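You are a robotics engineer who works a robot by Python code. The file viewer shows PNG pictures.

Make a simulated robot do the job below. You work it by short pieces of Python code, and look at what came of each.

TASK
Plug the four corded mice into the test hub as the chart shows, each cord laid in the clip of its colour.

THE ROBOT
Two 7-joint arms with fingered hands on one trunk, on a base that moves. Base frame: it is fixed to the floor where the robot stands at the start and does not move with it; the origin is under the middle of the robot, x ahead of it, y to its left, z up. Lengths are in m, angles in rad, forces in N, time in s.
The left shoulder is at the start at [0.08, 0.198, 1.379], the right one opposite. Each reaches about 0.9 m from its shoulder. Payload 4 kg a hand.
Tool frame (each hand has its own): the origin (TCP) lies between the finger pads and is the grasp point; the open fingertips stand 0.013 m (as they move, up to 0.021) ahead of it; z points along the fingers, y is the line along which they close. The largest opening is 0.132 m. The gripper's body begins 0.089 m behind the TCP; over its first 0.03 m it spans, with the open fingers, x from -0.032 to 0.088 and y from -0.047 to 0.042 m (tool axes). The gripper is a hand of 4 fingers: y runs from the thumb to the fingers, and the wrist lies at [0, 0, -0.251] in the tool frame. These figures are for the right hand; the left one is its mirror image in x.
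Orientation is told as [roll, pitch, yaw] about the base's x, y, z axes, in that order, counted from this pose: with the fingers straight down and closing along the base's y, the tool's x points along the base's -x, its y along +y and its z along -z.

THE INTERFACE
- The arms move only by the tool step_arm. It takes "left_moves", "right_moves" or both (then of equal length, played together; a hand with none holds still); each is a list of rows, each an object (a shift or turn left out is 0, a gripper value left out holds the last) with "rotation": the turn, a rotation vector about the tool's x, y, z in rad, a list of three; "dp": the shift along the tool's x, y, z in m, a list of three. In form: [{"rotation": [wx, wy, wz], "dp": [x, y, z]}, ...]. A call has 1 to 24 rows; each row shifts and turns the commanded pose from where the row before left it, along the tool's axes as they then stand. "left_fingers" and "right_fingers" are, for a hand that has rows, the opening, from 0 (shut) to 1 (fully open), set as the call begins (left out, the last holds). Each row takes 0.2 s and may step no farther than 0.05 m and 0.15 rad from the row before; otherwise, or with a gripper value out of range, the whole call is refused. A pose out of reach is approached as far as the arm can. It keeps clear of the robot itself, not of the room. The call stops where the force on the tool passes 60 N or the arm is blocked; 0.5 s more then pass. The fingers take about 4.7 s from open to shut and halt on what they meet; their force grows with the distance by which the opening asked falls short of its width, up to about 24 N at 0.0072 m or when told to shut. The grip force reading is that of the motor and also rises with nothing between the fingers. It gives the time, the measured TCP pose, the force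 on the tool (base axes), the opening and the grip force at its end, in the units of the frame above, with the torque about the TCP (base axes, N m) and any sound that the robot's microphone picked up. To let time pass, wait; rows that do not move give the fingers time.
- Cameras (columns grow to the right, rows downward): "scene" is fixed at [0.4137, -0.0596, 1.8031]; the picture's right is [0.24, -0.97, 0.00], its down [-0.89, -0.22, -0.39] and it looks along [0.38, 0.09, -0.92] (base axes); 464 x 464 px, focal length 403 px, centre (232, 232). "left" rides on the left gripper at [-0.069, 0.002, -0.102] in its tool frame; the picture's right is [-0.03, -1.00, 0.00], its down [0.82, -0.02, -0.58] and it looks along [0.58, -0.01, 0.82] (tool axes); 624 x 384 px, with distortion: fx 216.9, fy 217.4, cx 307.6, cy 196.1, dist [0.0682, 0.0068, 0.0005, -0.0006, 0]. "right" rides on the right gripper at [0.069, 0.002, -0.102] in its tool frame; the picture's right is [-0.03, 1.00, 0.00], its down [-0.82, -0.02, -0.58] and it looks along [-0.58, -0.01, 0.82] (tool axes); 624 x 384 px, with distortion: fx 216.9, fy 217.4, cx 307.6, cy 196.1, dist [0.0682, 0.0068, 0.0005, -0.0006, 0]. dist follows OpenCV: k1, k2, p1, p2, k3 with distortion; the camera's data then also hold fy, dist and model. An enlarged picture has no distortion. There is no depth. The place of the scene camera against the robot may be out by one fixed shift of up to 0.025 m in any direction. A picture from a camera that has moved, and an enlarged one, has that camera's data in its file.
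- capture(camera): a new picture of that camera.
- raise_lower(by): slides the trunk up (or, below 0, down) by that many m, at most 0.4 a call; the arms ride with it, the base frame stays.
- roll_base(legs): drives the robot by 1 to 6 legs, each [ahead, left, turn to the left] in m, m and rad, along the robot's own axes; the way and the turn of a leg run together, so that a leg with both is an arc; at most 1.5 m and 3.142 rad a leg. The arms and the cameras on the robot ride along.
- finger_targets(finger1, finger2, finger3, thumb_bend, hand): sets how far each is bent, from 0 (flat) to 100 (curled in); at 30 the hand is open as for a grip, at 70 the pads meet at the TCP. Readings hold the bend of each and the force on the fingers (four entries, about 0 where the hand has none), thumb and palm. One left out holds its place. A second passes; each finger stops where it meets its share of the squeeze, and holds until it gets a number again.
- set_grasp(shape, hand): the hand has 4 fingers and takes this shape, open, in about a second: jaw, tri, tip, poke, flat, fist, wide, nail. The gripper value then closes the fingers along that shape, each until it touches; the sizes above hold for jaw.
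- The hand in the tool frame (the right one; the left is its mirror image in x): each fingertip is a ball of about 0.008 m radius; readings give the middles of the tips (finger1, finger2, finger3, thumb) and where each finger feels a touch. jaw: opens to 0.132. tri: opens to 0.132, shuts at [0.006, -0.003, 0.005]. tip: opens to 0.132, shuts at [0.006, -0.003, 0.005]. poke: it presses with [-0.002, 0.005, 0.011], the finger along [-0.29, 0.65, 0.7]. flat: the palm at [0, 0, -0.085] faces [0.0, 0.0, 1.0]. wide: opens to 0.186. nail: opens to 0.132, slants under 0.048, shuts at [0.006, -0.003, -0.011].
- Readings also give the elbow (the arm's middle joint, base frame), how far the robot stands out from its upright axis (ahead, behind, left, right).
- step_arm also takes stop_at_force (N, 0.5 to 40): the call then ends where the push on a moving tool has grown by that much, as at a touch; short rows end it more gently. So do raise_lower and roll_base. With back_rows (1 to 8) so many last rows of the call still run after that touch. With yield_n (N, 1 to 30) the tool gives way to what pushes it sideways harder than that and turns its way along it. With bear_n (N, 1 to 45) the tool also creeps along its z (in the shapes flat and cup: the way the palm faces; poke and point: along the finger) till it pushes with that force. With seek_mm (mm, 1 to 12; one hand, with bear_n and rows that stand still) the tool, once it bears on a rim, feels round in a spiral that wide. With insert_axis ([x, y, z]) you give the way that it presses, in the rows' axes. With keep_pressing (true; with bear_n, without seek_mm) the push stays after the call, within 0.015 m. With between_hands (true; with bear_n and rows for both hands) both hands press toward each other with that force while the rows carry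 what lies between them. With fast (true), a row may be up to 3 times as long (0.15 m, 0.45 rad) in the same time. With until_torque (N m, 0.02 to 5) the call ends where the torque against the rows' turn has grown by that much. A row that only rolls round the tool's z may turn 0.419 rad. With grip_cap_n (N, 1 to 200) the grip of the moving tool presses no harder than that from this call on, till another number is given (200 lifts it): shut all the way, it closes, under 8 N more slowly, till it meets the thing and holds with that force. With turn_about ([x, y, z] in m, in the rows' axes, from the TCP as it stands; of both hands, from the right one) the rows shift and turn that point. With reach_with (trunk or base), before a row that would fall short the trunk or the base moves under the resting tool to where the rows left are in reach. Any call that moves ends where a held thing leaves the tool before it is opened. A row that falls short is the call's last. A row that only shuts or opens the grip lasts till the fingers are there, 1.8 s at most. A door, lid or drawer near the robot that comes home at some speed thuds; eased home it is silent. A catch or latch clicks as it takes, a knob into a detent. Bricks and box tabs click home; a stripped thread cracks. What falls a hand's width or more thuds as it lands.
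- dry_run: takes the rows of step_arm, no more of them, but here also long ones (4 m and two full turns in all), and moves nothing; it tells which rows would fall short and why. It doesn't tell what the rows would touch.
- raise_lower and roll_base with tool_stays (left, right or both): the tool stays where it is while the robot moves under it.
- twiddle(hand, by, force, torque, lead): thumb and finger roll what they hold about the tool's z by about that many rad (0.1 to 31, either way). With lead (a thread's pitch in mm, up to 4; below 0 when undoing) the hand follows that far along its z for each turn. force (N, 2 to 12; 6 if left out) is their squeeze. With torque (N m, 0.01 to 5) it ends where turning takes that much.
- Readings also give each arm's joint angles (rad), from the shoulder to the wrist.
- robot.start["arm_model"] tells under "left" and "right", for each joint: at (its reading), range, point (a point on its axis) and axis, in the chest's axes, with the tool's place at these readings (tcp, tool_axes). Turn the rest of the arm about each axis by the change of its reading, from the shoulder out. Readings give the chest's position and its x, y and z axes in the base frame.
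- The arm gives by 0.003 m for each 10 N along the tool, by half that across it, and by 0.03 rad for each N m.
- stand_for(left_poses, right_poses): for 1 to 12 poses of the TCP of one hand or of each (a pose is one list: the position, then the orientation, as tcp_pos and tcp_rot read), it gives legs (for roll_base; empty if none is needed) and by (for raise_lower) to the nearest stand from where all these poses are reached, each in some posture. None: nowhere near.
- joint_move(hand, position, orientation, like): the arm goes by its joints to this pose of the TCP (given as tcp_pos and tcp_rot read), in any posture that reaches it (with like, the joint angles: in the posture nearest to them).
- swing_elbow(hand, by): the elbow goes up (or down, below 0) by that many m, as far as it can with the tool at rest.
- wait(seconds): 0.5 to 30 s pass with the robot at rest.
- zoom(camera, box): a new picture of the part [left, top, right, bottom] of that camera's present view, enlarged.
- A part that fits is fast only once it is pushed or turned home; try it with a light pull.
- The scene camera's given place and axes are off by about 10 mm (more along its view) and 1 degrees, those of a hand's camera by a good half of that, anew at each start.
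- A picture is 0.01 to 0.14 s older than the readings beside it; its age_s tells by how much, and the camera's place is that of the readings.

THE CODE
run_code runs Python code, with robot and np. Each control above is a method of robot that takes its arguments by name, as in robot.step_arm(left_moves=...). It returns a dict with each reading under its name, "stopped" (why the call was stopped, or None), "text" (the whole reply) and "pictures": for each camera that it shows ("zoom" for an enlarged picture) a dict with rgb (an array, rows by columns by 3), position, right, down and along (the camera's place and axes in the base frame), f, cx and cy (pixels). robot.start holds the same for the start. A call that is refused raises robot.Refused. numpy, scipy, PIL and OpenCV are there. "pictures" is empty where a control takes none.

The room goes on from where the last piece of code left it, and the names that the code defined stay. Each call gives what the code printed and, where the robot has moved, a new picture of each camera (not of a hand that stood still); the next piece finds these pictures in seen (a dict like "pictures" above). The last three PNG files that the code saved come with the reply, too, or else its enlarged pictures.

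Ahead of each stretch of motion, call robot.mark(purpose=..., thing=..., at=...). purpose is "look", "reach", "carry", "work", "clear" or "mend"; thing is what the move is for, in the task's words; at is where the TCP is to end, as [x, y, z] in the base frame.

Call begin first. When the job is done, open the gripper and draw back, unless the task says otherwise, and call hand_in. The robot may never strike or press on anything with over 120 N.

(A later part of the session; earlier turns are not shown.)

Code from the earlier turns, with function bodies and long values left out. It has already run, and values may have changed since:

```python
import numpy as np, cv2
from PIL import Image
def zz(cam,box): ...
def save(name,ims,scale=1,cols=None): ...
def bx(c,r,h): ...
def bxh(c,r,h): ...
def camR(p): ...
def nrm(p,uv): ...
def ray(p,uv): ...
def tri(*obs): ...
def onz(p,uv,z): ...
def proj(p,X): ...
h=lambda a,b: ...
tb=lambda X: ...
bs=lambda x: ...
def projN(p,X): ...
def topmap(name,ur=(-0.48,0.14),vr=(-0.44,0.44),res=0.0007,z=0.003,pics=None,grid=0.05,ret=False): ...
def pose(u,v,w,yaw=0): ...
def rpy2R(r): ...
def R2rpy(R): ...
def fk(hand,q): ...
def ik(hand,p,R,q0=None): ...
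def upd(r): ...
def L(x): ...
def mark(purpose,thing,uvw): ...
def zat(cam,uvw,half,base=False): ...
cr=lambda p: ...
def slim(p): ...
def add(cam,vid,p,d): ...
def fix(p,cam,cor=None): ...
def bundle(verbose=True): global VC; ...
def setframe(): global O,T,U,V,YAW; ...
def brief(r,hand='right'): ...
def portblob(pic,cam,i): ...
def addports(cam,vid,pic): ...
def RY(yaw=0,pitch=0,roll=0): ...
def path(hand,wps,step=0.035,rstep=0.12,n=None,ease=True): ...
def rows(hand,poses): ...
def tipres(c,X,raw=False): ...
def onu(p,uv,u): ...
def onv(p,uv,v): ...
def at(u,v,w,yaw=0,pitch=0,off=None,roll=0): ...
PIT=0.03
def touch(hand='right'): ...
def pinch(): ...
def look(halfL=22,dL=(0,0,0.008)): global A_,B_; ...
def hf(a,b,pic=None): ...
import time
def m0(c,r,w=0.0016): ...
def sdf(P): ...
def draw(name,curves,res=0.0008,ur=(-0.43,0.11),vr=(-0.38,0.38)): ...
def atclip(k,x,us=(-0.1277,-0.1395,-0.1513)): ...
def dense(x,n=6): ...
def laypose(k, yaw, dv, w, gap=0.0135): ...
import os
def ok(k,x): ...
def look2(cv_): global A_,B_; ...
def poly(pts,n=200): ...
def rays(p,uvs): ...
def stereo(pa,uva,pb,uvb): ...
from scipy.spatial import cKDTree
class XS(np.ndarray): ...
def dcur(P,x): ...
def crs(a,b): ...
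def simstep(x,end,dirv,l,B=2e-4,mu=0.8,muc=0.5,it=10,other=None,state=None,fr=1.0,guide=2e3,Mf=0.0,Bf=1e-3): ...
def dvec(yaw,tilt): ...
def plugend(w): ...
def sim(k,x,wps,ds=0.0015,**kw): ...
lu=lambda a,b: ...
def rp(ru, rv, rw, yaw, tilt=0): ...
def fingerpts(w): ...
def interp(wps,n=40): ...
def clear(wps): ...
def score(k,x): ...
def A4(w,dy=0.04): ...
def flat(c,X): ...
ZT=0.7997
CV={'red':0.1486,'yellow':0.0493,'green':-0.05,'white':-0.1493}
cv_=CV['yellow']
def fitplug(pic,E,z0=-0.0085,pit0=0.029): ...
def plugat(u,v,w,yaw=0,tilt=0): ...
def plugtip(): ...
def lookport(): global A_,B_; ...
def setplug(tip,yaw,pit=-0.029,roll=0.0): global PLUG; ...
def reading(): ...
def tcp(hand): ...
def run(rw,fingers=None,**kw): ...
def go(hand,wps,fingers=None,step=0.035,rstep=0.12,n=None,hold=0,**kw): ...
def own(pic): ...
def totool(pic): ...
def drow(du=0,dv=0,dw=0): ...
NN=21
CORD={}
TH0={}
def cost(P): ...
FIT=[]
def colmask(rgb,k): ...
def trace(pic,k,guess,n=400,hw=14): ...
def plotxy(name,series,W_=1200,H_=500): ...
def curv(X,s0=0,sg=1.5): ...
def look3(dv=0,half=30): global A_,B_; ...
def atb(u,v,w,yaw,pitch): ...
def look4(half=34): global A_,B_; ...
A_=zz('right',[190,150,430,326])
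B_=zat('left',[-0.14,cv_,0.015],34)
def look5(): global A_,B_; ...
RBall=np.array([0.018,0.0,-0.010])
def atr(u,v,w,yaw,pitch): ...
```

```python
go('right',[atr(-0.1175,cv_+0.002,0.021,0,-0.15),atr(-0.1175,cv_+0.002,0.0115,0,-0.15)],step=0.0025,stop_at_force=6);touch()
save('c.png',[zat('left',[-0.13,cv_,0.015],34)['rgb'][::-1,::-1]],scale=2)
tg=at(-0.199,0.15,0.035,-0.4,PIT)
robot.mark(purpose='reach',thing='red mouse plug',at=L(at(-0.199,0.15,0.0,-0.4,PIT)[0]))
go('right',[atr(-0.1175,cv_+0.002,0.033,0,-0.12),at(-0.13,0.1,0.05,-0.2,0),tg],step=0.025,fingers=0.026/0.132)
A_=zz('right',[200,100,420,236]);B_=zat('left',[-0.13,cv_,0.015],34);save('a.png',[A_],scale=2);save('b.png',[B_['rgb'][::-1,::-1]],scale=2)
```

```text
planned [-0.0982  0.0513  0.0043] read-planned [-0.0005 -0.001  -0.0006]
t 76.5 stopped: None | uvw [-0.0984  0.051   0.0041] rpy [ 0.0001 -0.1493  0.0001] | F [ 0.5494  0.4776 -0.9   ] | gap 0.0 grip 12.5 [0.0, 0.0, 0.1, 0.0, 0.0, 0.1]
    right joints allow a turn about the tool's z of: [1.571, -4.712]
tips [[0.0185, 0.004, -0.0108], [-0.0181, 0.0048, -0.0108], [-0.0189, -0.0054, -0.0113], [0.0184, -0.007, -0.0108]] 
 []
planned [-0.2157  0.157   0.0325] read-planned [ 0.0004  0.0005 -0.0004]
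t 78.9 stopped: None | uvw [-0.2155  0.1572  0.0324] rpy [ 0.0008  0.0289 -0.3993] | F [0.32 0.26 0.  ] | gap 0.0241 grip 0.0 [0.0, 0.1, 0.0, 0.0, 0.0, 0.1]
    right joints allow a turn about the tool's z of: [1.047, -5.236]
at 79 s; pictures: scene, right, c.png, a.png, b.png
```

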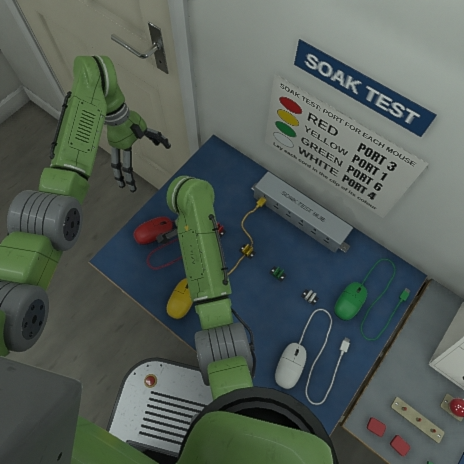

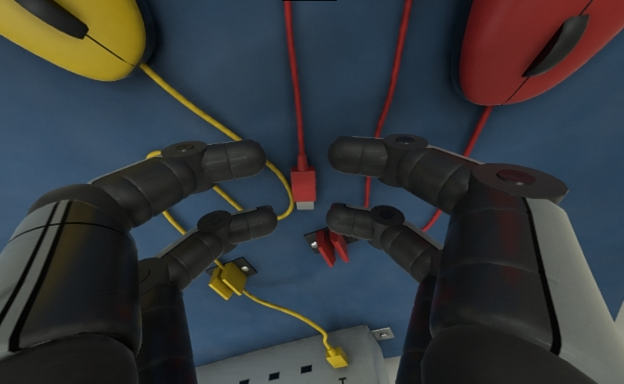

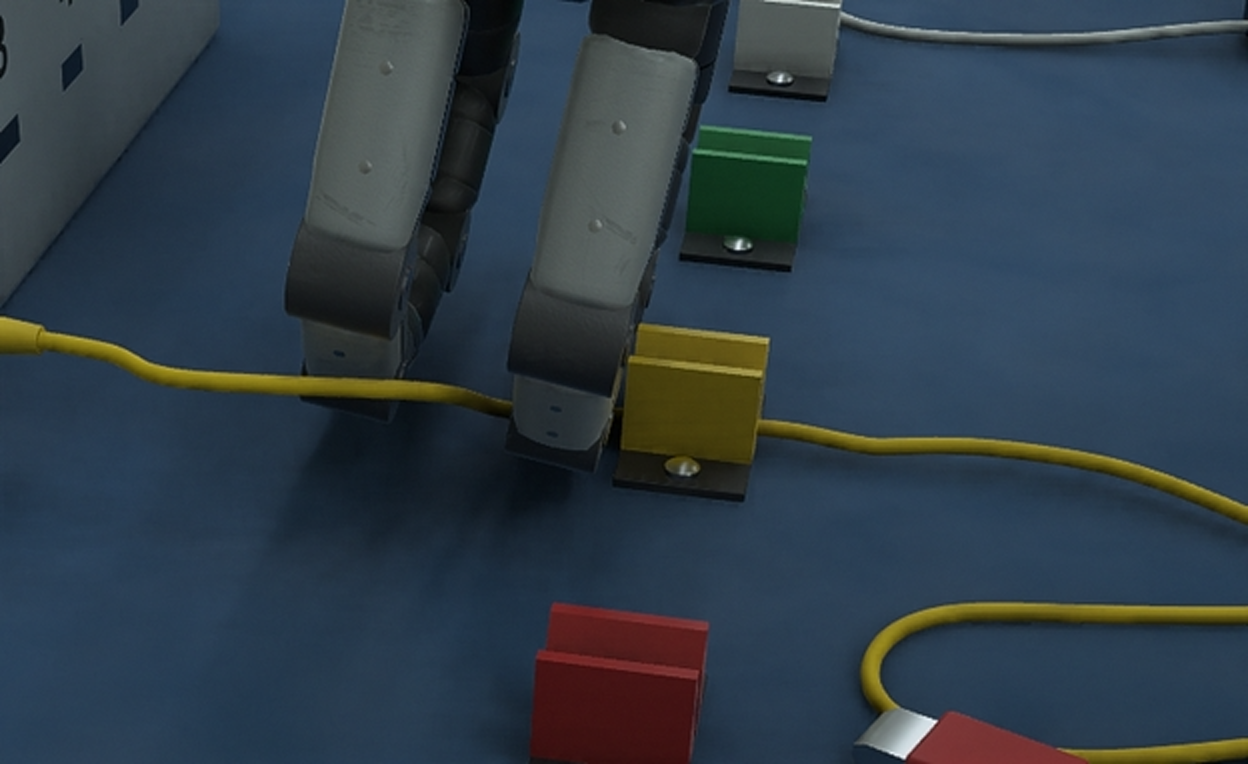

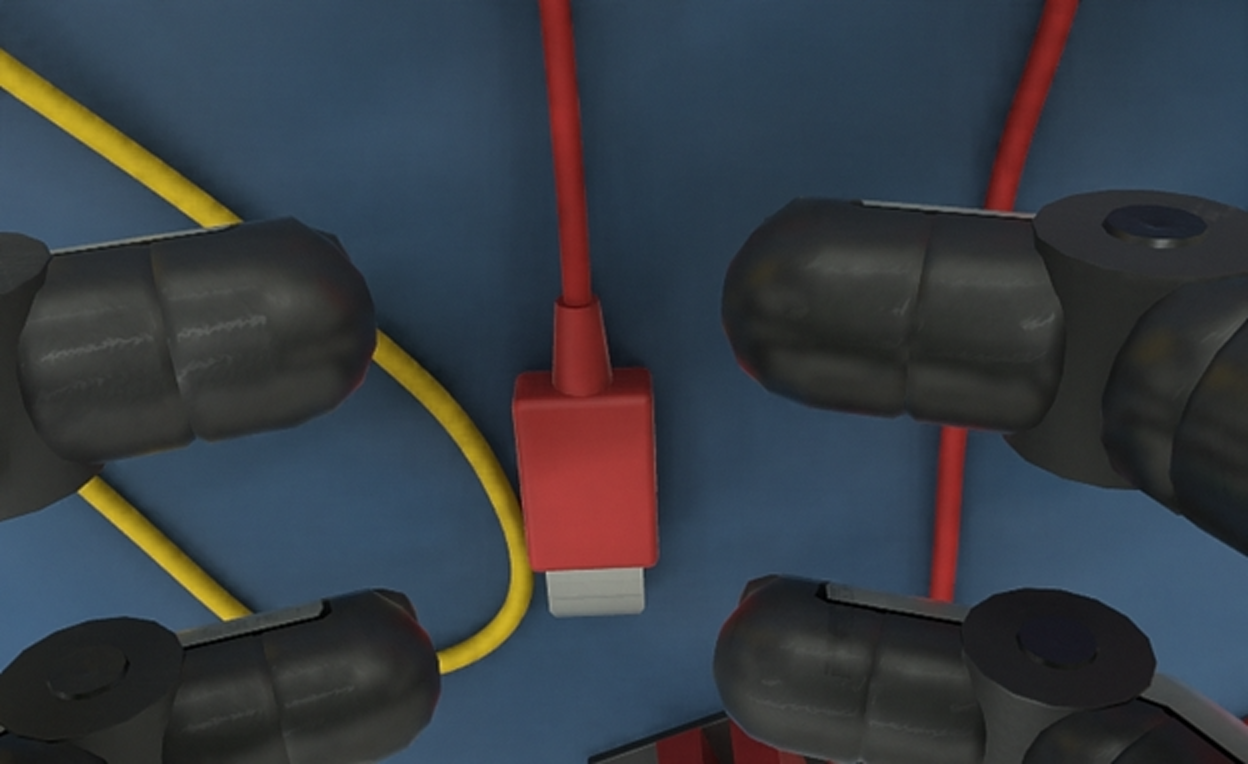

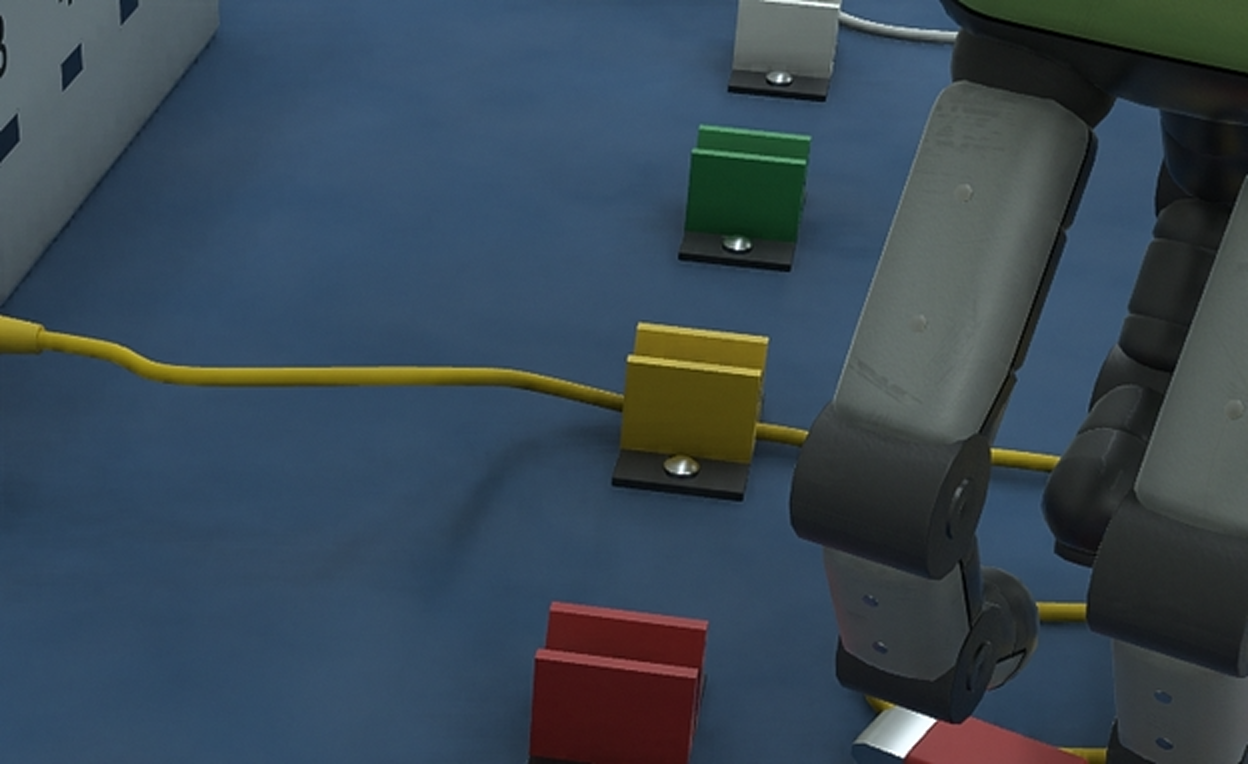

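```python
q=own(A_)
cs=np.array([tb(onz(q,h(*uv),ZT+0.008)) for uv in [(513,404),(654,398),(658,567),(529,572)]]);print(cs,cs.mean(0))
a=tb(onz(q,h(577,300),ZT+0.0042));b=tb(onz(q,h(597,614),ZT+0.0057));yr=np.arctan2(b[1]-a[1],b[0]-a[0]);print(a,b,yr)
cR=cs.mean(0)[:2];Mr=np.array([[np.cos(yr),np.sin(yr)],[-np.sin(yr),np.cos(yr)]])
print('yellow',[(Mr@(tb(onz(q,h(*uv),ZT+0.002))[:2]-cR)*1000).round(1) for uv in [(10,70),(225,215),(385,350),(450,415),(495,480),(520,570),(500,635),(450,660)]])
print('red',[(Mr@(tb(onz(q,h(*uv),ZT+0.002))[:2]-cR)*1000).round(1) for uv in [(1060,5),(1003,195),(955,440),(942,590)]])
print([onv(fix(B_,'left'),hf(*a),cv_) for a in [(620,402),(762,433)]])
```

```text
[[-0.2108  0.1478  0.008 ]
 [-0.2047  0.1626  0.008 ]
 [-0.183   0.1536  0.008 ]
 [-0.1891  0.1387  0.008 ]] [-0.1969  0.1507  0.008 ]
[-0.2176  0.1591  0.0042] [-0.178   0.1428  0.0057] -0.3897524605394386
yellow [array([-49.1, -56.4]), array([-33.1, -37.8]), array([-16.3, -22.8]), array([ -7.5, -16.3]), array([  1.8, -11.8]), array([15.6, -9.9]), array([ 26.1, -13.5]), array([ 30.1, -20.8])]
red [array([-50.3,  49.7]), array([-31.3,  46.5]), array([-1.1, 44.6]), array([21.5, 45.4])]
[array([-0.1268,  0.0493,  0.0082]), array([-0.1536,  0.0493,  0.0055])]
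at 79 s; pictures: none, as the robot has not moved
```

```python
def rel(x,y): return cR+Mr.T@[x,y]
go('right',[at(*rel(-0.003,0),0.018,yr,PIT),at(*rel(-0.003,0.001),0.0055,yr,PIT),at(*rel(-0.003,0.008),0.005,yr+0.03,PIT),at(*rel(-0.004,0.0205),0.005,yr+0.1,PIT)],step=0.008,fingers=0.021/0.132);touch()
A_=zz('right',[200,148,408,276]);save('a.png',[A_],scale=2)
```

```text
planned [-0.2101  0.1763  0.0025] read-planned [0.0006 0.0007 0.0006]
t 80.7 stopped: None | uvw [-0.2099  0.1765  0.0027] rpy [ 0.0006  0.0307 -0.2903] | F [0.4106 0.3023 1.    ] | gap 0.0202 grip 0.0 [0.0, 0.0, 0.0, 0.1, 0.0, 0.1]
    right joints allow a turn about the tool's z of: [1.047, -5.236]
tips [[0.0173, 0.0174, -0.0111], [-0.0179, 0.0193, -0.0108], [-0.0187, -0.0193, -0.0112], [0.0179, -0.0181, -0.0109]] 
 []
at 81 s; pictures: scene, right, a.png
```

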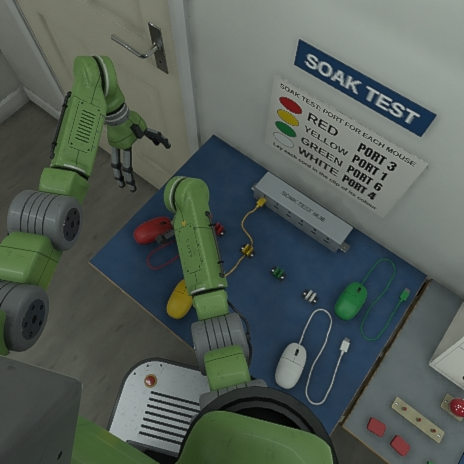

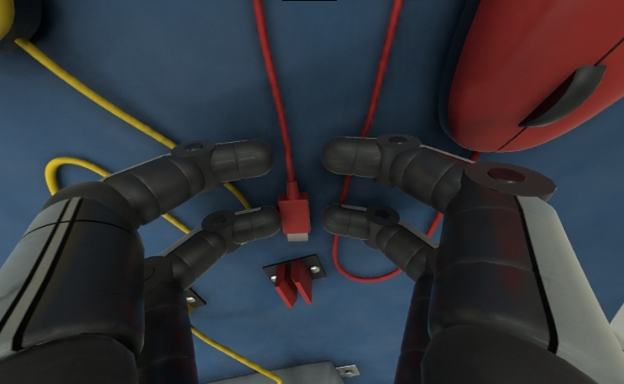

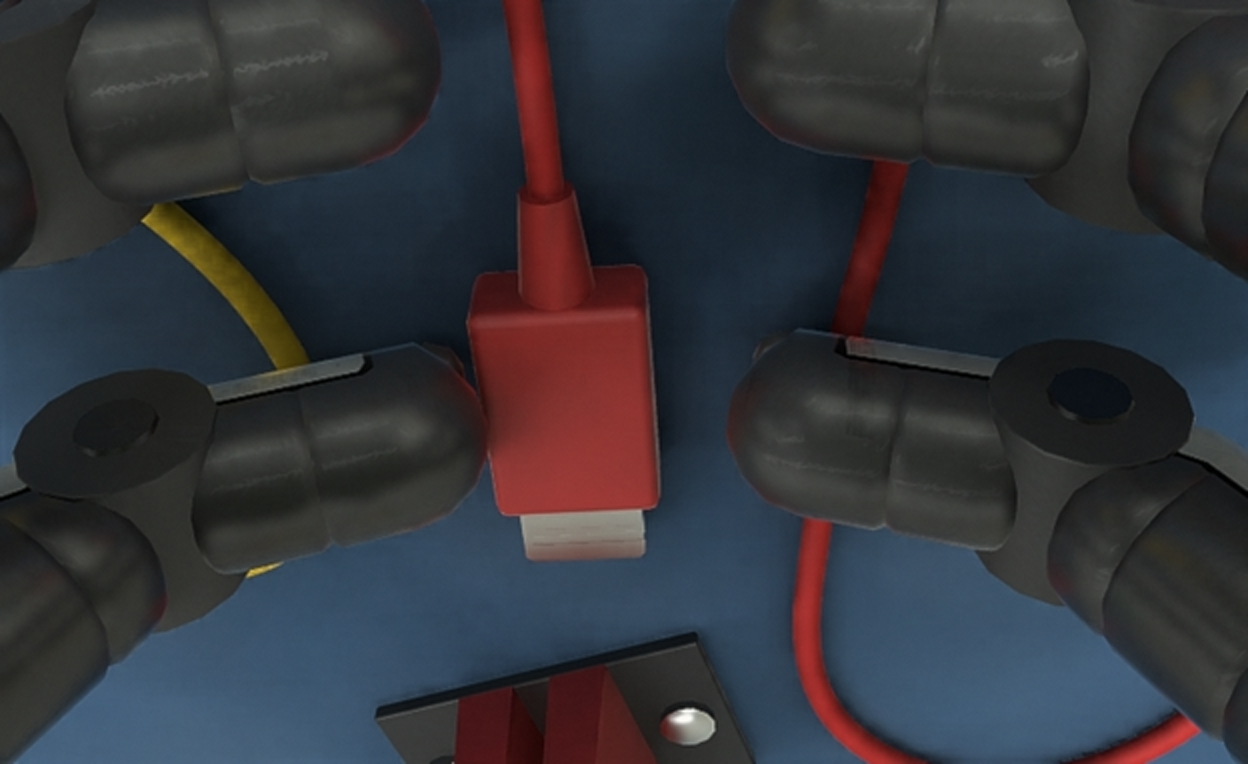

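```python
def plugpose(pic,corners,rear,tip):
    q=own(pic);cs=np.array([tb(onz(q,h(*uv),ZT+0.008)) for uv in corners])
    a=tb(onz(q,h(*rear),ZT+0.0042));b=tb(onz(q,h(*tip),ZT+0.0057));y=np.arctan2(b[1]-a[1],b[0]-a[0]);print(cs.mean(0),y)
    return cs.mean(0)[:2]-0.0025*np.array([np.cos(y),np.sin(y)]),y
def grab(g,y):
    go('right',[at(g[0],g[1],0.003,y,PIT),at(g[0],g[1],-0.005,y,PIT)],step=0.0017,stop_at_force=3)
    run([drow()]*6,fingers=0,grip_cap_n=5,bear_n=3);touch()
    global B_
    B_=zz('right',[250,195,354,259]);save('a.png',[zz('right',[200,128,408,256])],scale=2);save('b.png',[B_],scale=2)
g,y=plugpose(A_,[(469,318),(647,308),(660,507),(497,516)],(546,192),(587,558));gR,yR=g,y
robot.mark(purpose='reach',thing='red mouse plug',at=L(at(g[0],g[1],0,y,PIT)[0]))
grab(g,y)
```

```text
[-0.1905  0.1671  0.008 ] -0.26686418256046934
planned [-0.2103  0.1726 -0.0075] read-planned [0.0003 0.0013 0.0052]
t 82.8 stopped: stopped in row 8 (right hand): the force on the tool changed by as much as was asked; the commanded pose now lies on the row's line, as far along as the tool got | uvw [-0.21    0.1739 -0.0023] rpy [-0.0015  0.0273 -0.2734] | F [ 0.1152 -0.7188  2.6   ] | gap 0.0203 grip 0.1 [0.0, 0.0, 0.7, 0.0, 0.1, 0.1]
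    right joints allow a turn about the tool's z of: [1.047, -5.061]
    stopped in row 8 (right hand): the force on the tool changed by as much as was asked; the commanded pose now lies on the row's line, as far along as the tool got
planned [-0.21    0.1739 -0.0023] read-planned [-0.0007  0.0004 -0.0006]
t 85.3 stopped: None | uvw [-0.2108  0.1743 -0.0029] rpy [-0.0012  0.0296 -0.2727] | F [ 0.9306 -0.3377  3.1   ] | gap 0.0036 grip 5.4 [1.4, 4.4, 4.2, 0.1, 0.1, 0.0]
    right joints allow a turn about the tool's z of: [1.047, -5.061]
tips [[0.0177, 0.006, -0.0105], [-0.0178, 0.0144, -0.0101], [-0.0189, -0.0141, -0.0108], [0.0179, -0.0083, -0.0104]] 
 ['right_touch: [[0.0179, 0.0062, -0.0023], [-0.0196, 0.0089, -0.0109], [-0.0182, -0.0084, -0.011], -]']
at 85 s; pictures: scene, right, a.png, b.png
```

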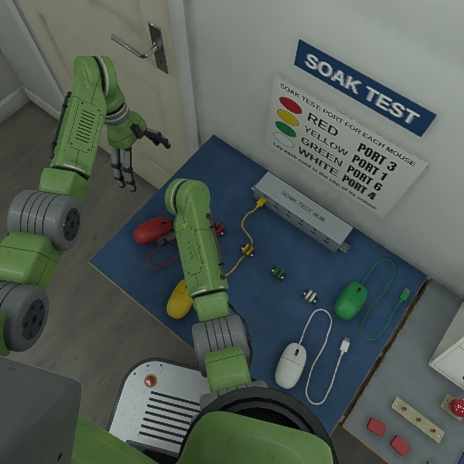

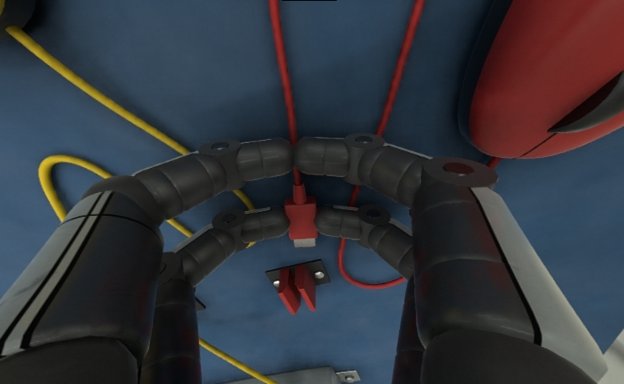

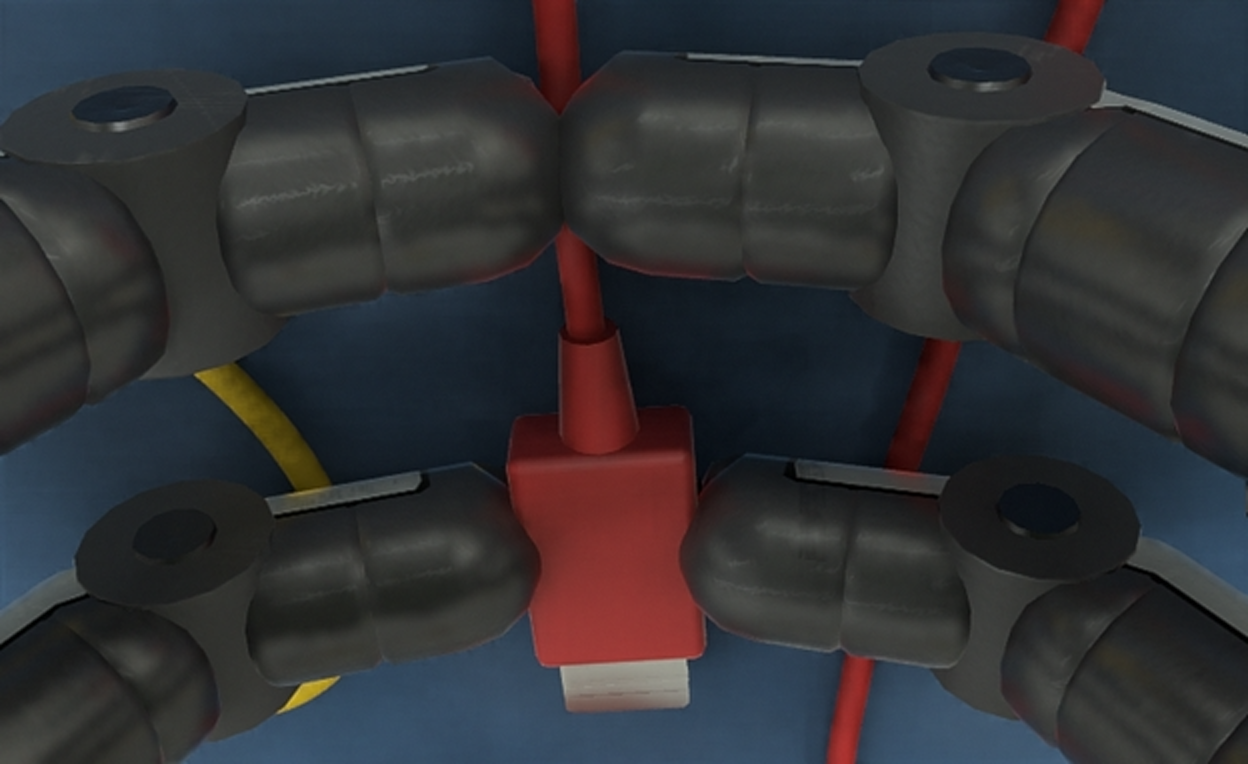

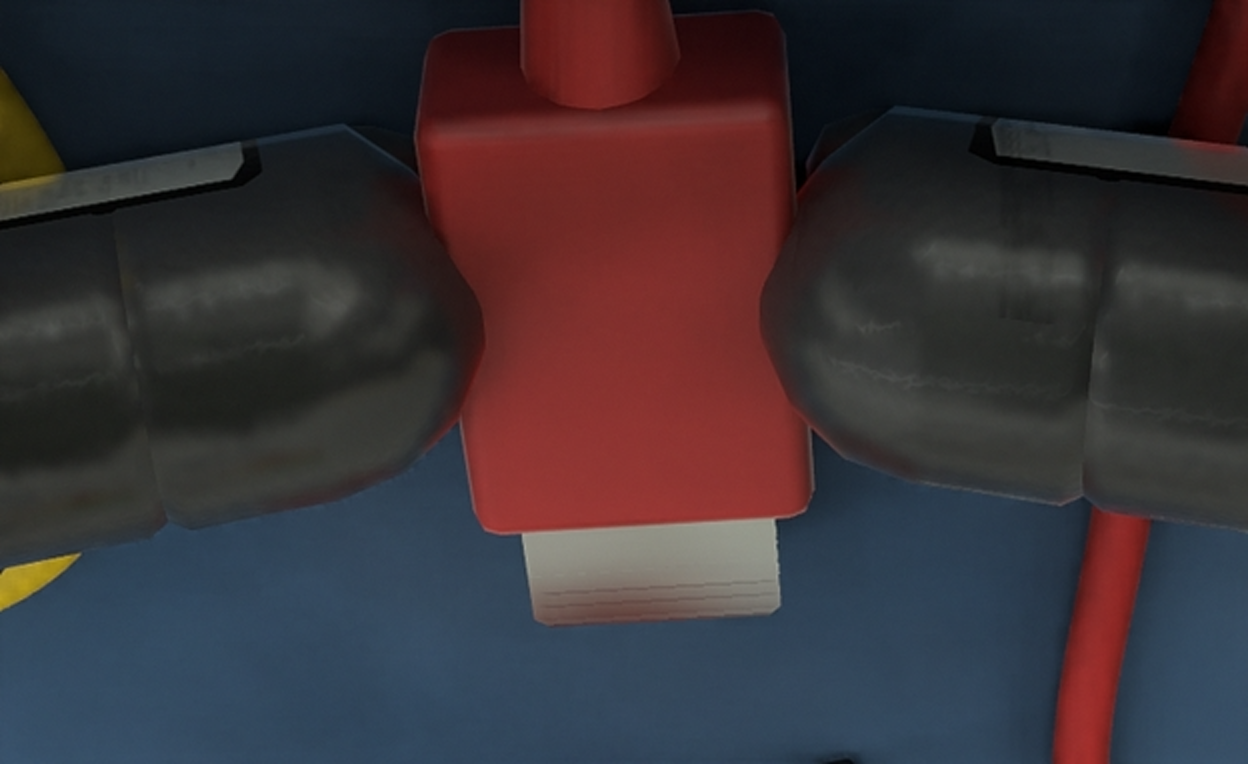

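```python
YC=poly([(-0.0,0.1,0.0326),(-0.0335,0.1,0.0326),(-0.056,0.103,0.03),(-0.075,0.098,0.026),(-0.09,0.082,0.022),(-0.104,0.062,0.015),(-0.116,0.051,0.011),(-0.128,0.049,0.008),(-0.152,0.049,0.005),(-0.2,0.05,0.003),(-0.25,0.06,0.002),(-0.27,0.08,0.002),(-0.25,0.094,0.002),(-0.19,0.095,0.002),(-0.171,0.113,0.002),(-0.185,0.134,0.002),(-0.22,0.134,0.002),(-0.289,0.111,0.008)],600)
ENS=[FIT[0][2],FIT[3][2],dict(B=2e-5,mu=0.55,fr=0,Mf=0.0064,Bf=3.2e-4,muc=0.7),dict(B=3.5e-4,mu=0.5,fr=0.78,Mf=0,muc=0.6)]
def marks(name,k,res_,others=(),ss=(0.19,0.226),res=0.001,ur=(-0.37,0.11),vr=(-0.1,0.36),cols=3):
    ims=[]
    for wps,xs in res_:
        draw('t.png',list(others)+[(k,dense(np.array(x)),1) for x in xs]+[('p',interp(wps)[0],1)],res=res,ur=ur,vr=vr);im=np.array(Image.open('t.png'))
        for x in xs:
            for s_ in ss:
                p=[np.interp(0.5-s_,np.linspace(0,0.5,NN),np.array(x)[:,i]) for i in(0,1)];cv2.circle(im,(int((vr[1]-p[1])/res),int((ur[1]-p[0])/res)),3,(0,255,255),-1)
        ims.append(im)
    os.remove('t.png');save(name,ims,cols=cols)
TM=TH0['red'];pre=[(*rel(-0.0025,0),0,yr),(*gR,0,yR),(*gR,0.022,yR)];fin=[(-0.029,0.02,0.0285,0),(-0.0135,0.02,0.0285,0)]
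cands=[[(-0.12,0.14,0.04,-0.5),(-0.05,0.04,0.04,-0.4)],
[(-0.13,0.175,0.032,0),(-0.05,0.165,0.04,-0.4),(-0.036,0.09,0.046,-0.8),(-0.036,0.03,0.04,-0.4)],
[(-0.13,0.2,0.032,0.1),(-0.04,0.2,0.035,-0.3),(-0.034,0.11,0.046,-0.8),(-0.036,0.03,0.04,-0.4)],
[(-0.13,0.2,0.032,0.1),(0.02,0.21,0.04,-0.1),(0.02,0.15,0.08,-0.7),(-0.034,0.07,0.07,-0.8),(-0.036,0.03,0.04,-0.4)],
[(-0.13,0.2,0.05,0.1),(-0.04,0.2,0.08,-0.3),(0.0,0.09,0.08,-0.8),(-0.036,0.03,0.06,-0.4)],
[(-0.13,0.2,0.032,0.1),(-0.04,0.2,0.035,-0.3),(-0.045,0.11,0.046,-0.9),(-0.045,-0.04,0.04,-0.9)]]
t0=time.time();tree=cKDTree(YC)
res_=[(pre+c+fin,[sim('red',CORD['red'],pre+c+fin,guide=0,other=tree,ds=0.002,**P)[-1] for P in ENS]) for c in cands];print(time.time()-t0)
marks('a.png','red',res_,[('yellow',YC,1)])
```

```text
16.72299838066101
at 85 s; pictures: a.png
```

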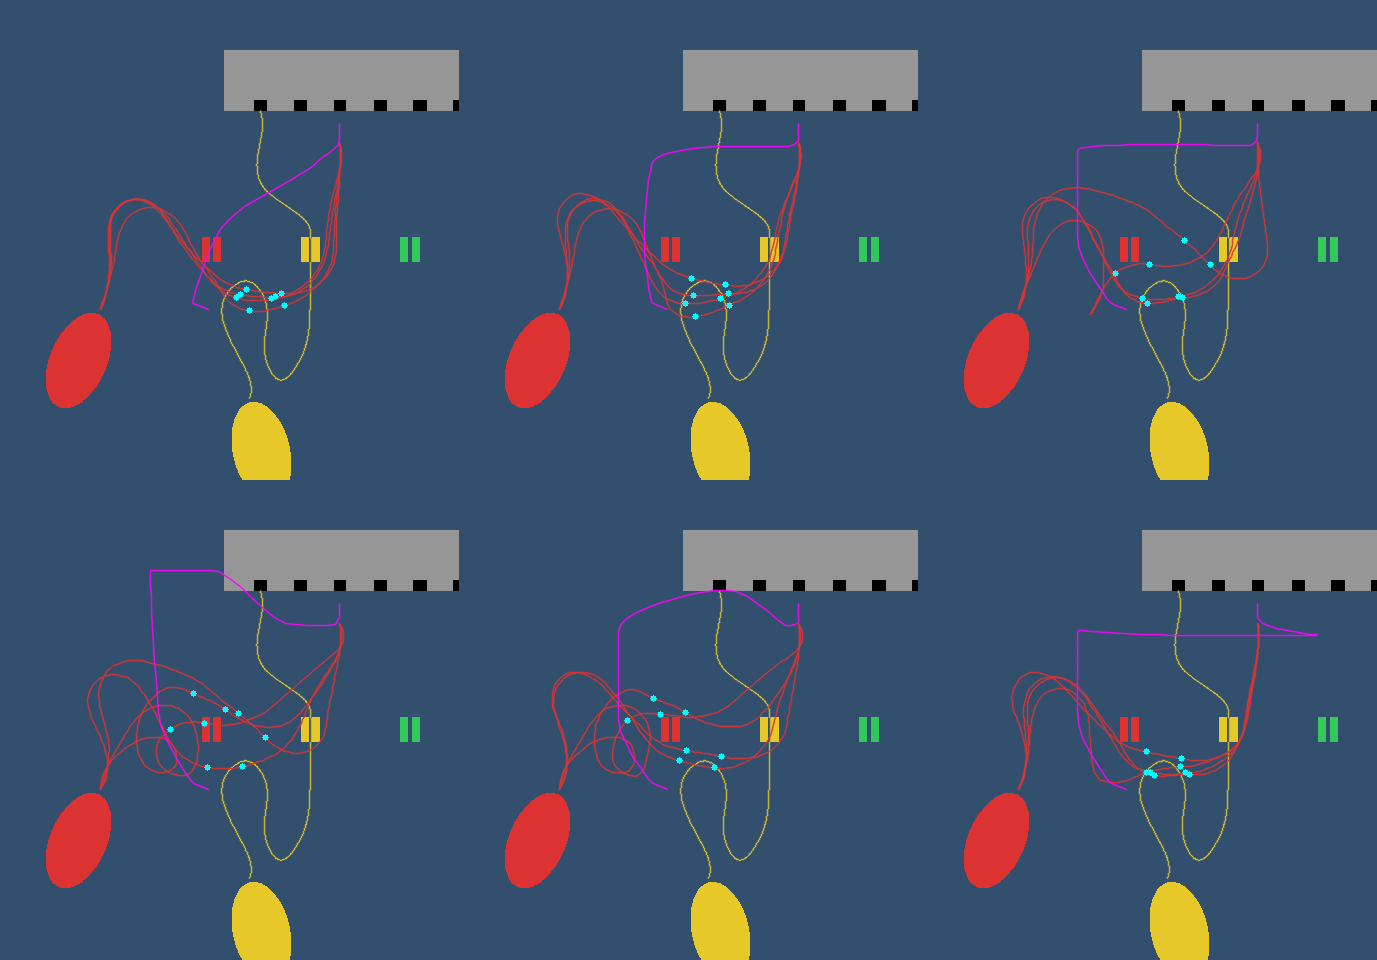

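```python
cands=[[(-0.13,0.14,0.12,-0.5),(0.0,0.06,0.15,-0.8),(-0.036,0.02,0.06,-0.6)],
[(-0.13,0.14,0.12,-0.5),(0.01,0.04,0.15,-1.1),(-0.04,-0.02,0.06,-1.1)],
[(-0.13,0.14,0.12,-0.5),(0.0,0.02,0.14,-1.0),(0.0,-0.08,0.11,-1.1),(-0.045,-0.04,0.05,-1.0)],
[(-0.12,0.15,0.08,-0.4),(0.02,0.1,0.11,-0.7),(0.01,0.02,0.1,-1.1),(-0.04,0.01,0.06,-0.9)],
[(-0.12,0.16,0.06,-0.3),(0.025,0.13,0.09,-0.5),(0.025,0.0,0.09,-1.1),(-0.04,0.0,0.06,-0.9)],
[(-0.13,0.14,0.14,-0.5,0.3),(0.02,0.06,0.18,-0.8,0.5),(-0.036,0.02,0.06,-0.6)]]
t0=time.time()
res_=[(pre+c+fin,[sim('red',CORD['red'],pre+c+fin,guide=0,other=tree,ds=0.002,**P)[-1] for P in ENS]) for c in cands];print(time.time()-t0)
marks('a.png','red',res_,[('yellow',YC,1)])
```

```text
24.539552927017212
at 85 s; pictures: a.png
```

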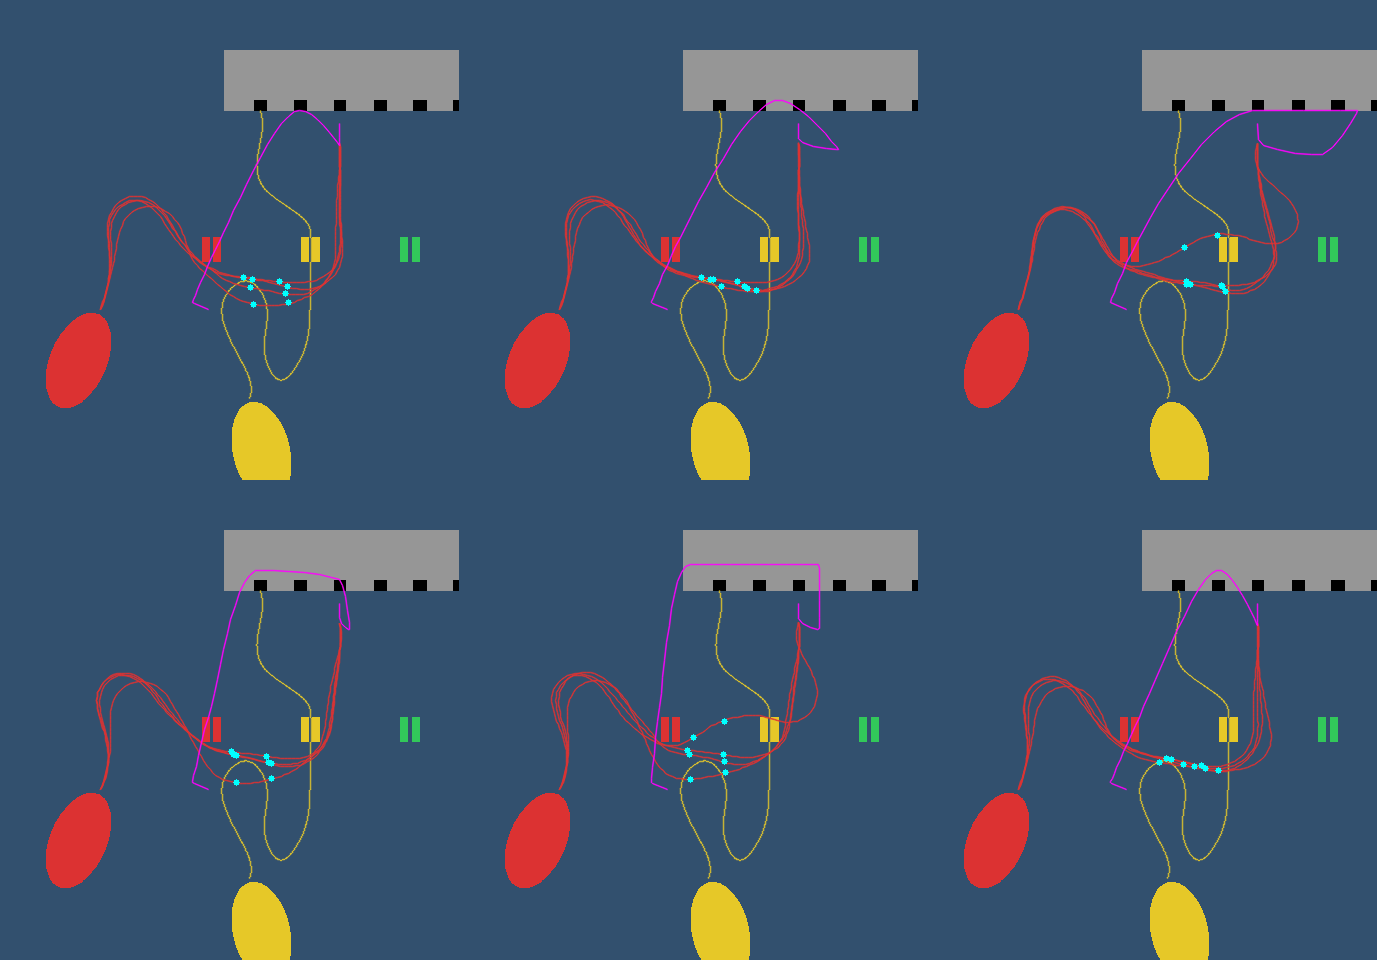

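```python
cv_=CV['red']
thr=[(-0.17,0.16,0.024,-0.15),rp(-0.14,cv_,0.022,0,0.1),rp(-0.117,cv_,0.018,0,0.15),rp(-0.1155,cv_,0.003,0,0.1)]
XR=[sim('red',CORD['red'],pre+thr,guide=0,other=tree,**P) for P in ENS]
for o in XR: print([atclip('red',np.array(x))[::2] for x in o[-2:]])
cands=[[(-0.04,0.16,0.004,0.1),(-0.035,0.15,0.03,-0.3),(-0.033,0.11,0.042,-0.6),(-0.036,0.04,0.038,-0.6)],
[(-0.05,0.18,0.004,0.4),(0.0,0.2,0.01,0.3,0.2),(-0.005,0.19,0.05,0,0.2),(-0.033,0.11,0.045,-0.6),(-0.036,0.04,0.038,-0.6)],
[(-0.05,0.18,0.004,0.4),(0.0,0.2,0.01,0.3,0.2),(0.055,0.205,0.018,0.2,0.4),(0.03,0.19,0.07,0,0.3),(-0.025,0.11,0.065,-0.6),(-0.036,0.04,0.038,-0.6)]]
res_=[]
for c in cands:
    wps=[thr[-1]]+c+fin;xs=[]
    for P,o in zip(ENS,XR):
        oo=sim('red',o[-1],wps,guide=0,other=tree,**P);xs.append(oo[-1]);print([atclip('red',np.array(x))[0] for x in oo])
    res_.append((wps,xs));print()
marks('a.png','red',res_,[('yellow',YC,1)])
```

```text
[[(-0.3, 20.4), (-2.9, 17.4)], [(-0.1, 7.9), (-2.0, 15.6)]]
[[(-0.2, 20.3), (-2.1, 16.4)], [(-0.1, 6.7), (-0.9, 8.9)]]
[[(-0.2, 20.3), (-1.8, 16.3)], [(-0.0, 6.0), (-0.8, 4.9)]]
[[(-0.2, 20.4), (-2.4, 17.2)], [(-0.0, 6.2), (-0.8, 5.9)]]
[(1.1, 9.7), (1.3, 14.6), (-0.5, 19.3), (-51.8, 18.1), (51.0, 1.2), (48.3, 1.2)]
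[(1.1, 8.1), (1.0, 14.4), (-1.1, 20.4), (37.3, 1.2), (38.1, 1.2), (37.3, 1.3)]
[(1.0, 5.4), (1.0, 12.7), (0.5, 18.9), (53.3, 1.2), (46.1, 1.1), (31.1, 1.3)]
[(1.0, 5.8), (1.1, 12.8), (0.8, 19.7), (57.5, 1.2), (56.7, 1.2), (55.0, 1.2)]

[(1.7, 10.3), (1.0, 3.4), (1.2, 5.2), (1.1, 3.0), (-3.8, 7.0), (-2.4, 5.4), (-1.6, 5.1)]
[(1.6, 8.4), (1.2, 2.0), (1.2, 5.4), (-1.2, 15.8), (-19.5, 23.6), (29.4, 1.2), (29.3, 1.2)]
[(1.5, 5.9), (1.0, 1.6), (1.2, 4.2), (1.5, 3.0), (-3.6, 10.1), (-2.1, 6.8), (-1.6, 6.6)]
[(1.6, 6.3), (0.9, 1.7), (0.3, 8.7), (1.5, 8.2), (-4.2, 8.9), (-60.4, 13.2), (48.7, 1.1)]

[(1.7, 10.3), (1.1, 4.1), (-0.8, 1.0), (-0.9, 0.7), (-0.8, 0.2), (-0.9, 0.5), (-1.2, 1.0), (-2.1, 1.3)]
[(1.6, 8.4), (1.2, 2.7), (-0.8, 1.1), (-0.9, 0.6), (-0.8, 0.5), (-1.0, 0.8), (-1.8, 1.9), (-2.1, 2.3)]
[(1.5, 5.9), (0.9, 2.2), (-0.8, 1.2), (-1.0, 0.9), (-0.9, 1.4), (-0.8, 1.2), (-1.5, 1.8), (-1.6, 1.9)]
[(1.6, 6.3), (0.9, 2.2), (-0.8, 1.2), (-1.2, 0.9), (-1.1, 0.2), (-1.0, -0.3), (-1.2, -0.2), (-2.1, 0.3)]
at 85 s; pictures: a.png
```

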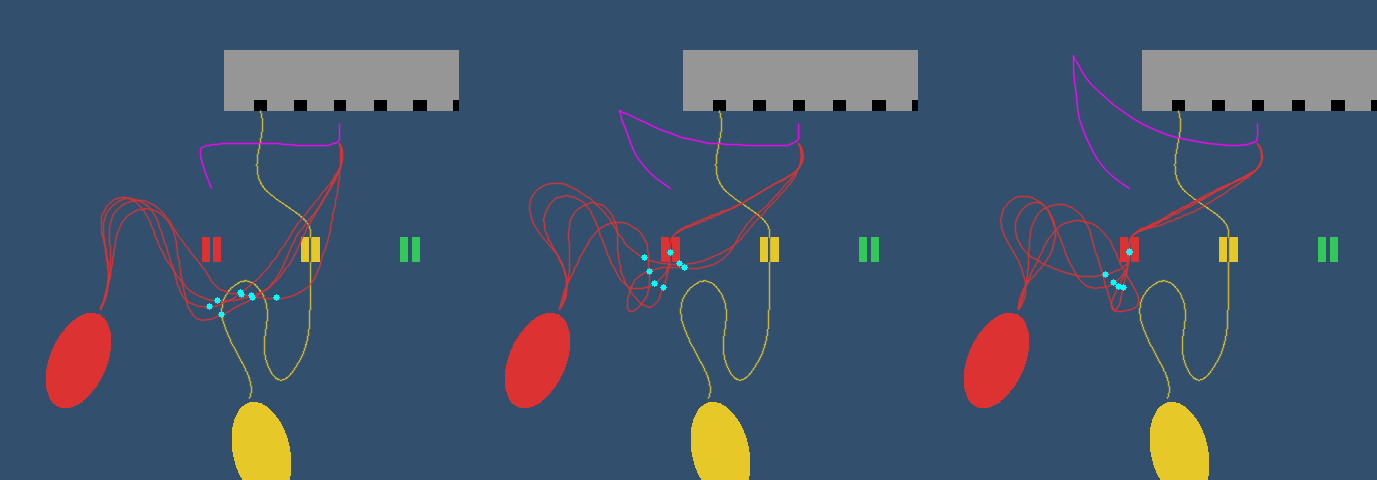

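```python
qt=totool(seen['right'] if 'right' in seen else robot.capture(camera='right')['pictures']['right'])
for uv,x in [((365,139),0.0285),((458,168),0.0295),((372.5,213),-0.0075),((226,219),-0.0075)]:
    o,d=ray(qt,uv);print(o+d*(x-o[0])/d[0])
robot.mark(purpose='carry',thing='red mouse plug, its cord into the red clip',at=L(A4(thr[-1],0.02)[0]))
go('right',[A4((*gR,0.016,yR),0.005)]+[A4(w,0.02) for w in [(-0.178,0.162,0.025,-0.18),rp(-0.14,cv_+0.001,0.023,-0.03,0.1),rp(-0.1175,cv_+0.001,0.0195,-0.05,0.15)]],step=0.012,rstep=0.08)
touch();look2(cv_)
```

```text
[ 0.0285  0.0272 -0.0192]
[ 0.0295  0.0458 -0.0458]
[-0.0075  0.0347 -0.0199]
[-0.0075 -0.0343 -0.021 ]
planned [-0.0982  0.149   0.0198] read-planned [ 0.0004 -0.     -0.0005]
t 88.5 stopped: None | uvw [-0.0981  0.149   0.0197] rpy [ 0.0005 -0.1217 -0.0695] | F [-0.2541  0.5435  0.3   ] | gap 0.0035 grip 4.7 [0.0, 4.1, 4.2, 0.0, 0.0, 0.1]
    right joints allow a turn about the tool's z of: [1.222, -4.887]
tips [[0.0177, 0.006, -0.0105], [-0.0178, 0.0144, -0.0101], [-0.0189, -0.0141, -0.0108], [0.0179, -0.0083, -0.0104]] 
 ['right_touch: [-, [-0.0189, 0.008, -0.0107], [-0.0184, -0.0081, -0.0113], -]']
at 89 s; pictures: scene, right, a.png, b.png
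```

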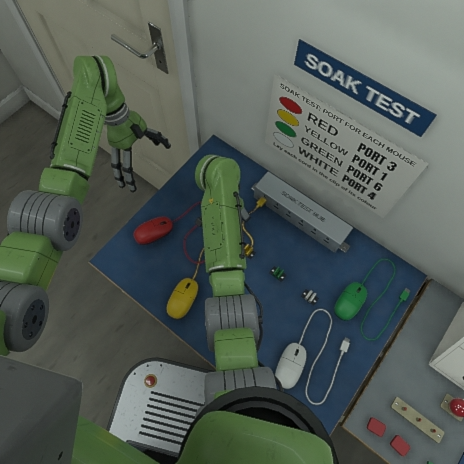

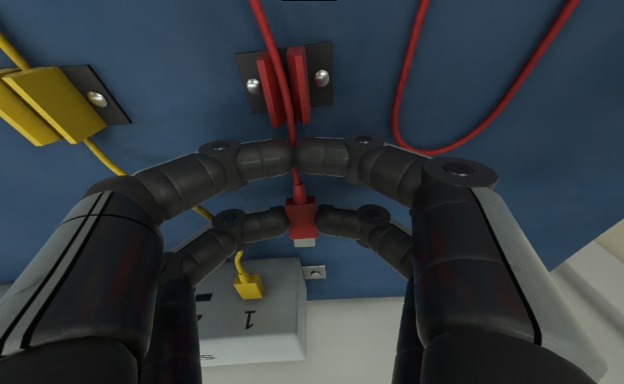

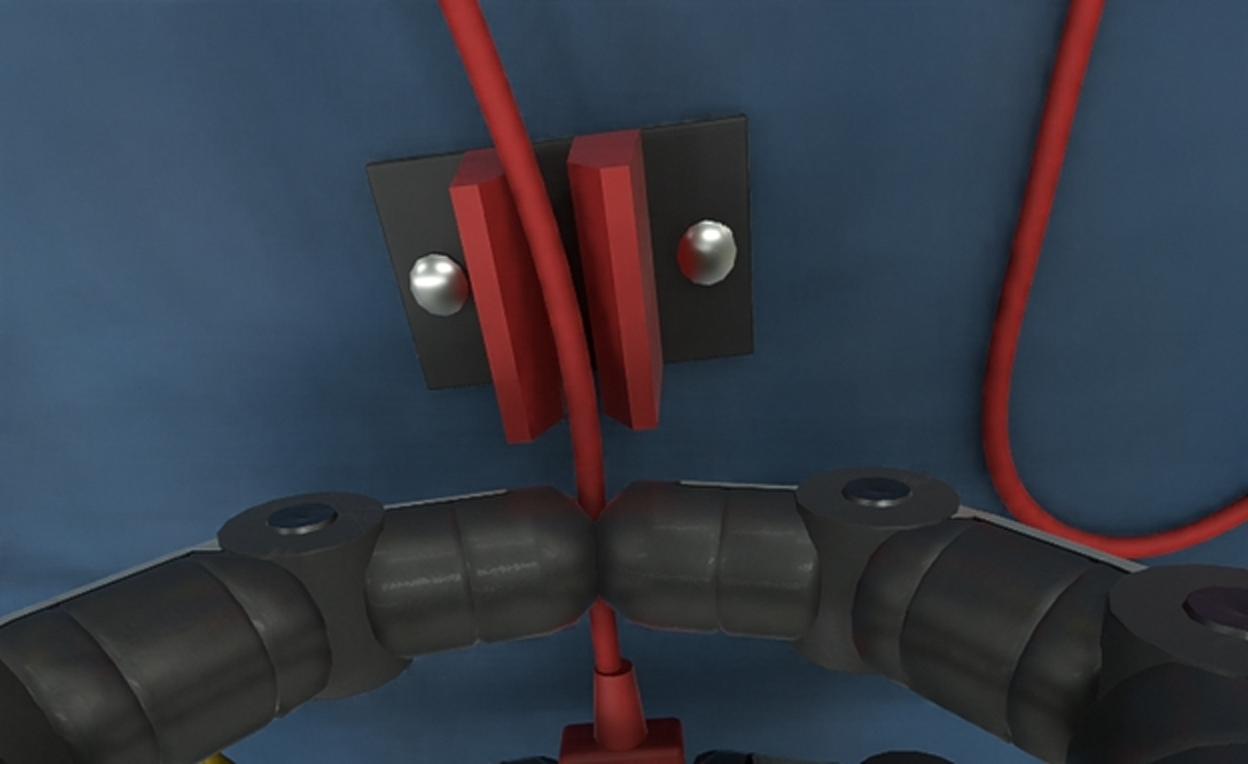

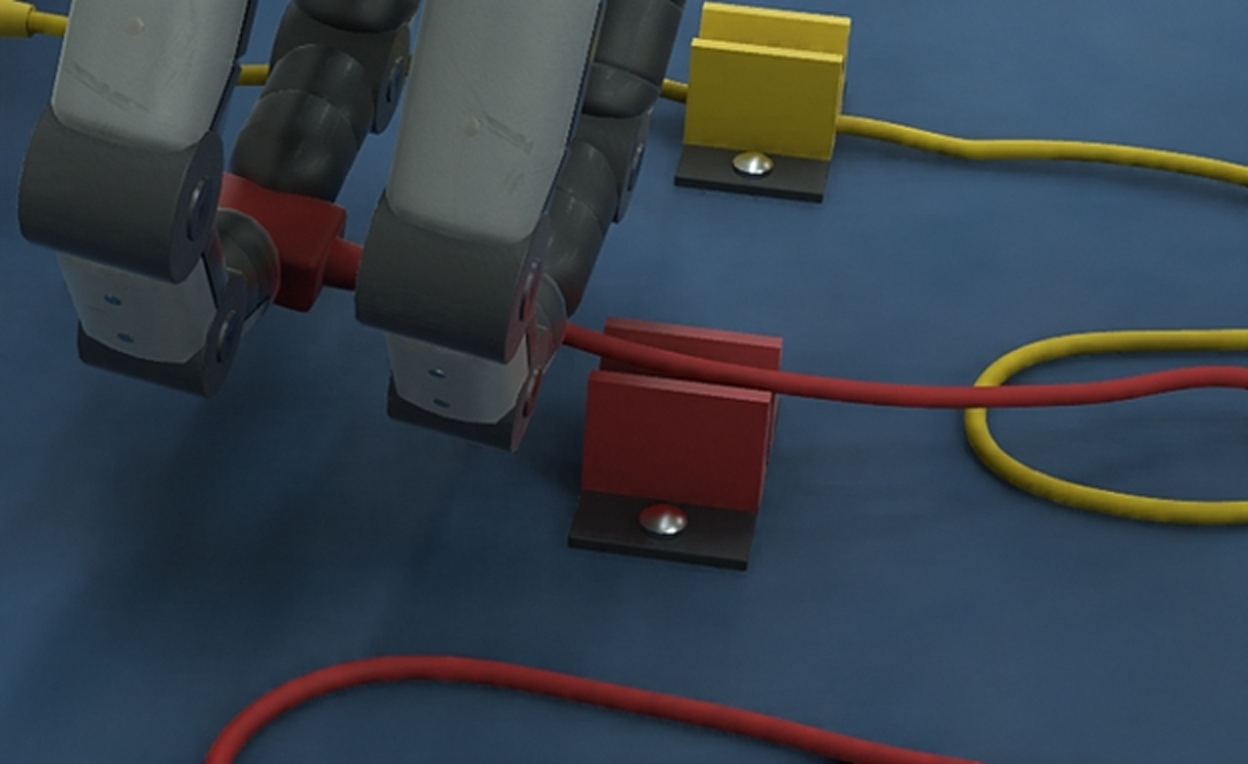

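```python
go('right',[A4(w,0.02) for w in [rp(-0.116,cv_+0.0005,0.015,-0.15,0.22),rp(-0.1148,cv_,0.004,-0.15,0.2)]],step=0.004,rstep=0.05,stop_at_force=5)
touch();look2(cv_)
```

```text
planned [-0.0953  0.146   0.0053] read-planned [ 0.0004 -0.0002 -0.0006]
t 90.5 stopped: None | uvw [-0.0952  0.146   0.0051] rpy [-0.0007 -0.1696 -0.1685] | F [ 0.4648  0.6588 -0.5   ] | gap 0.0035 grip 4.8 [0.1, 4.0, 4.2, 0.1, 0.1, 0.0]
    right joints allow a turn about the tool's z of: [1.047, -5.061]
tips [[0.0177, 0.006, -0.0105], [-0.0178, 0.0144, -0.0101], [-0.0189, -0.0141, -0.0108], [0.0185, -0.0084, -0.0106]] 
 ['right_touch: [-, [-0.0183, 0.0076, -0.0119], [-0.0178, -0.0078, -0.0111], -]']
at 90 s; pictures: scene, right, a.png, b.png
```

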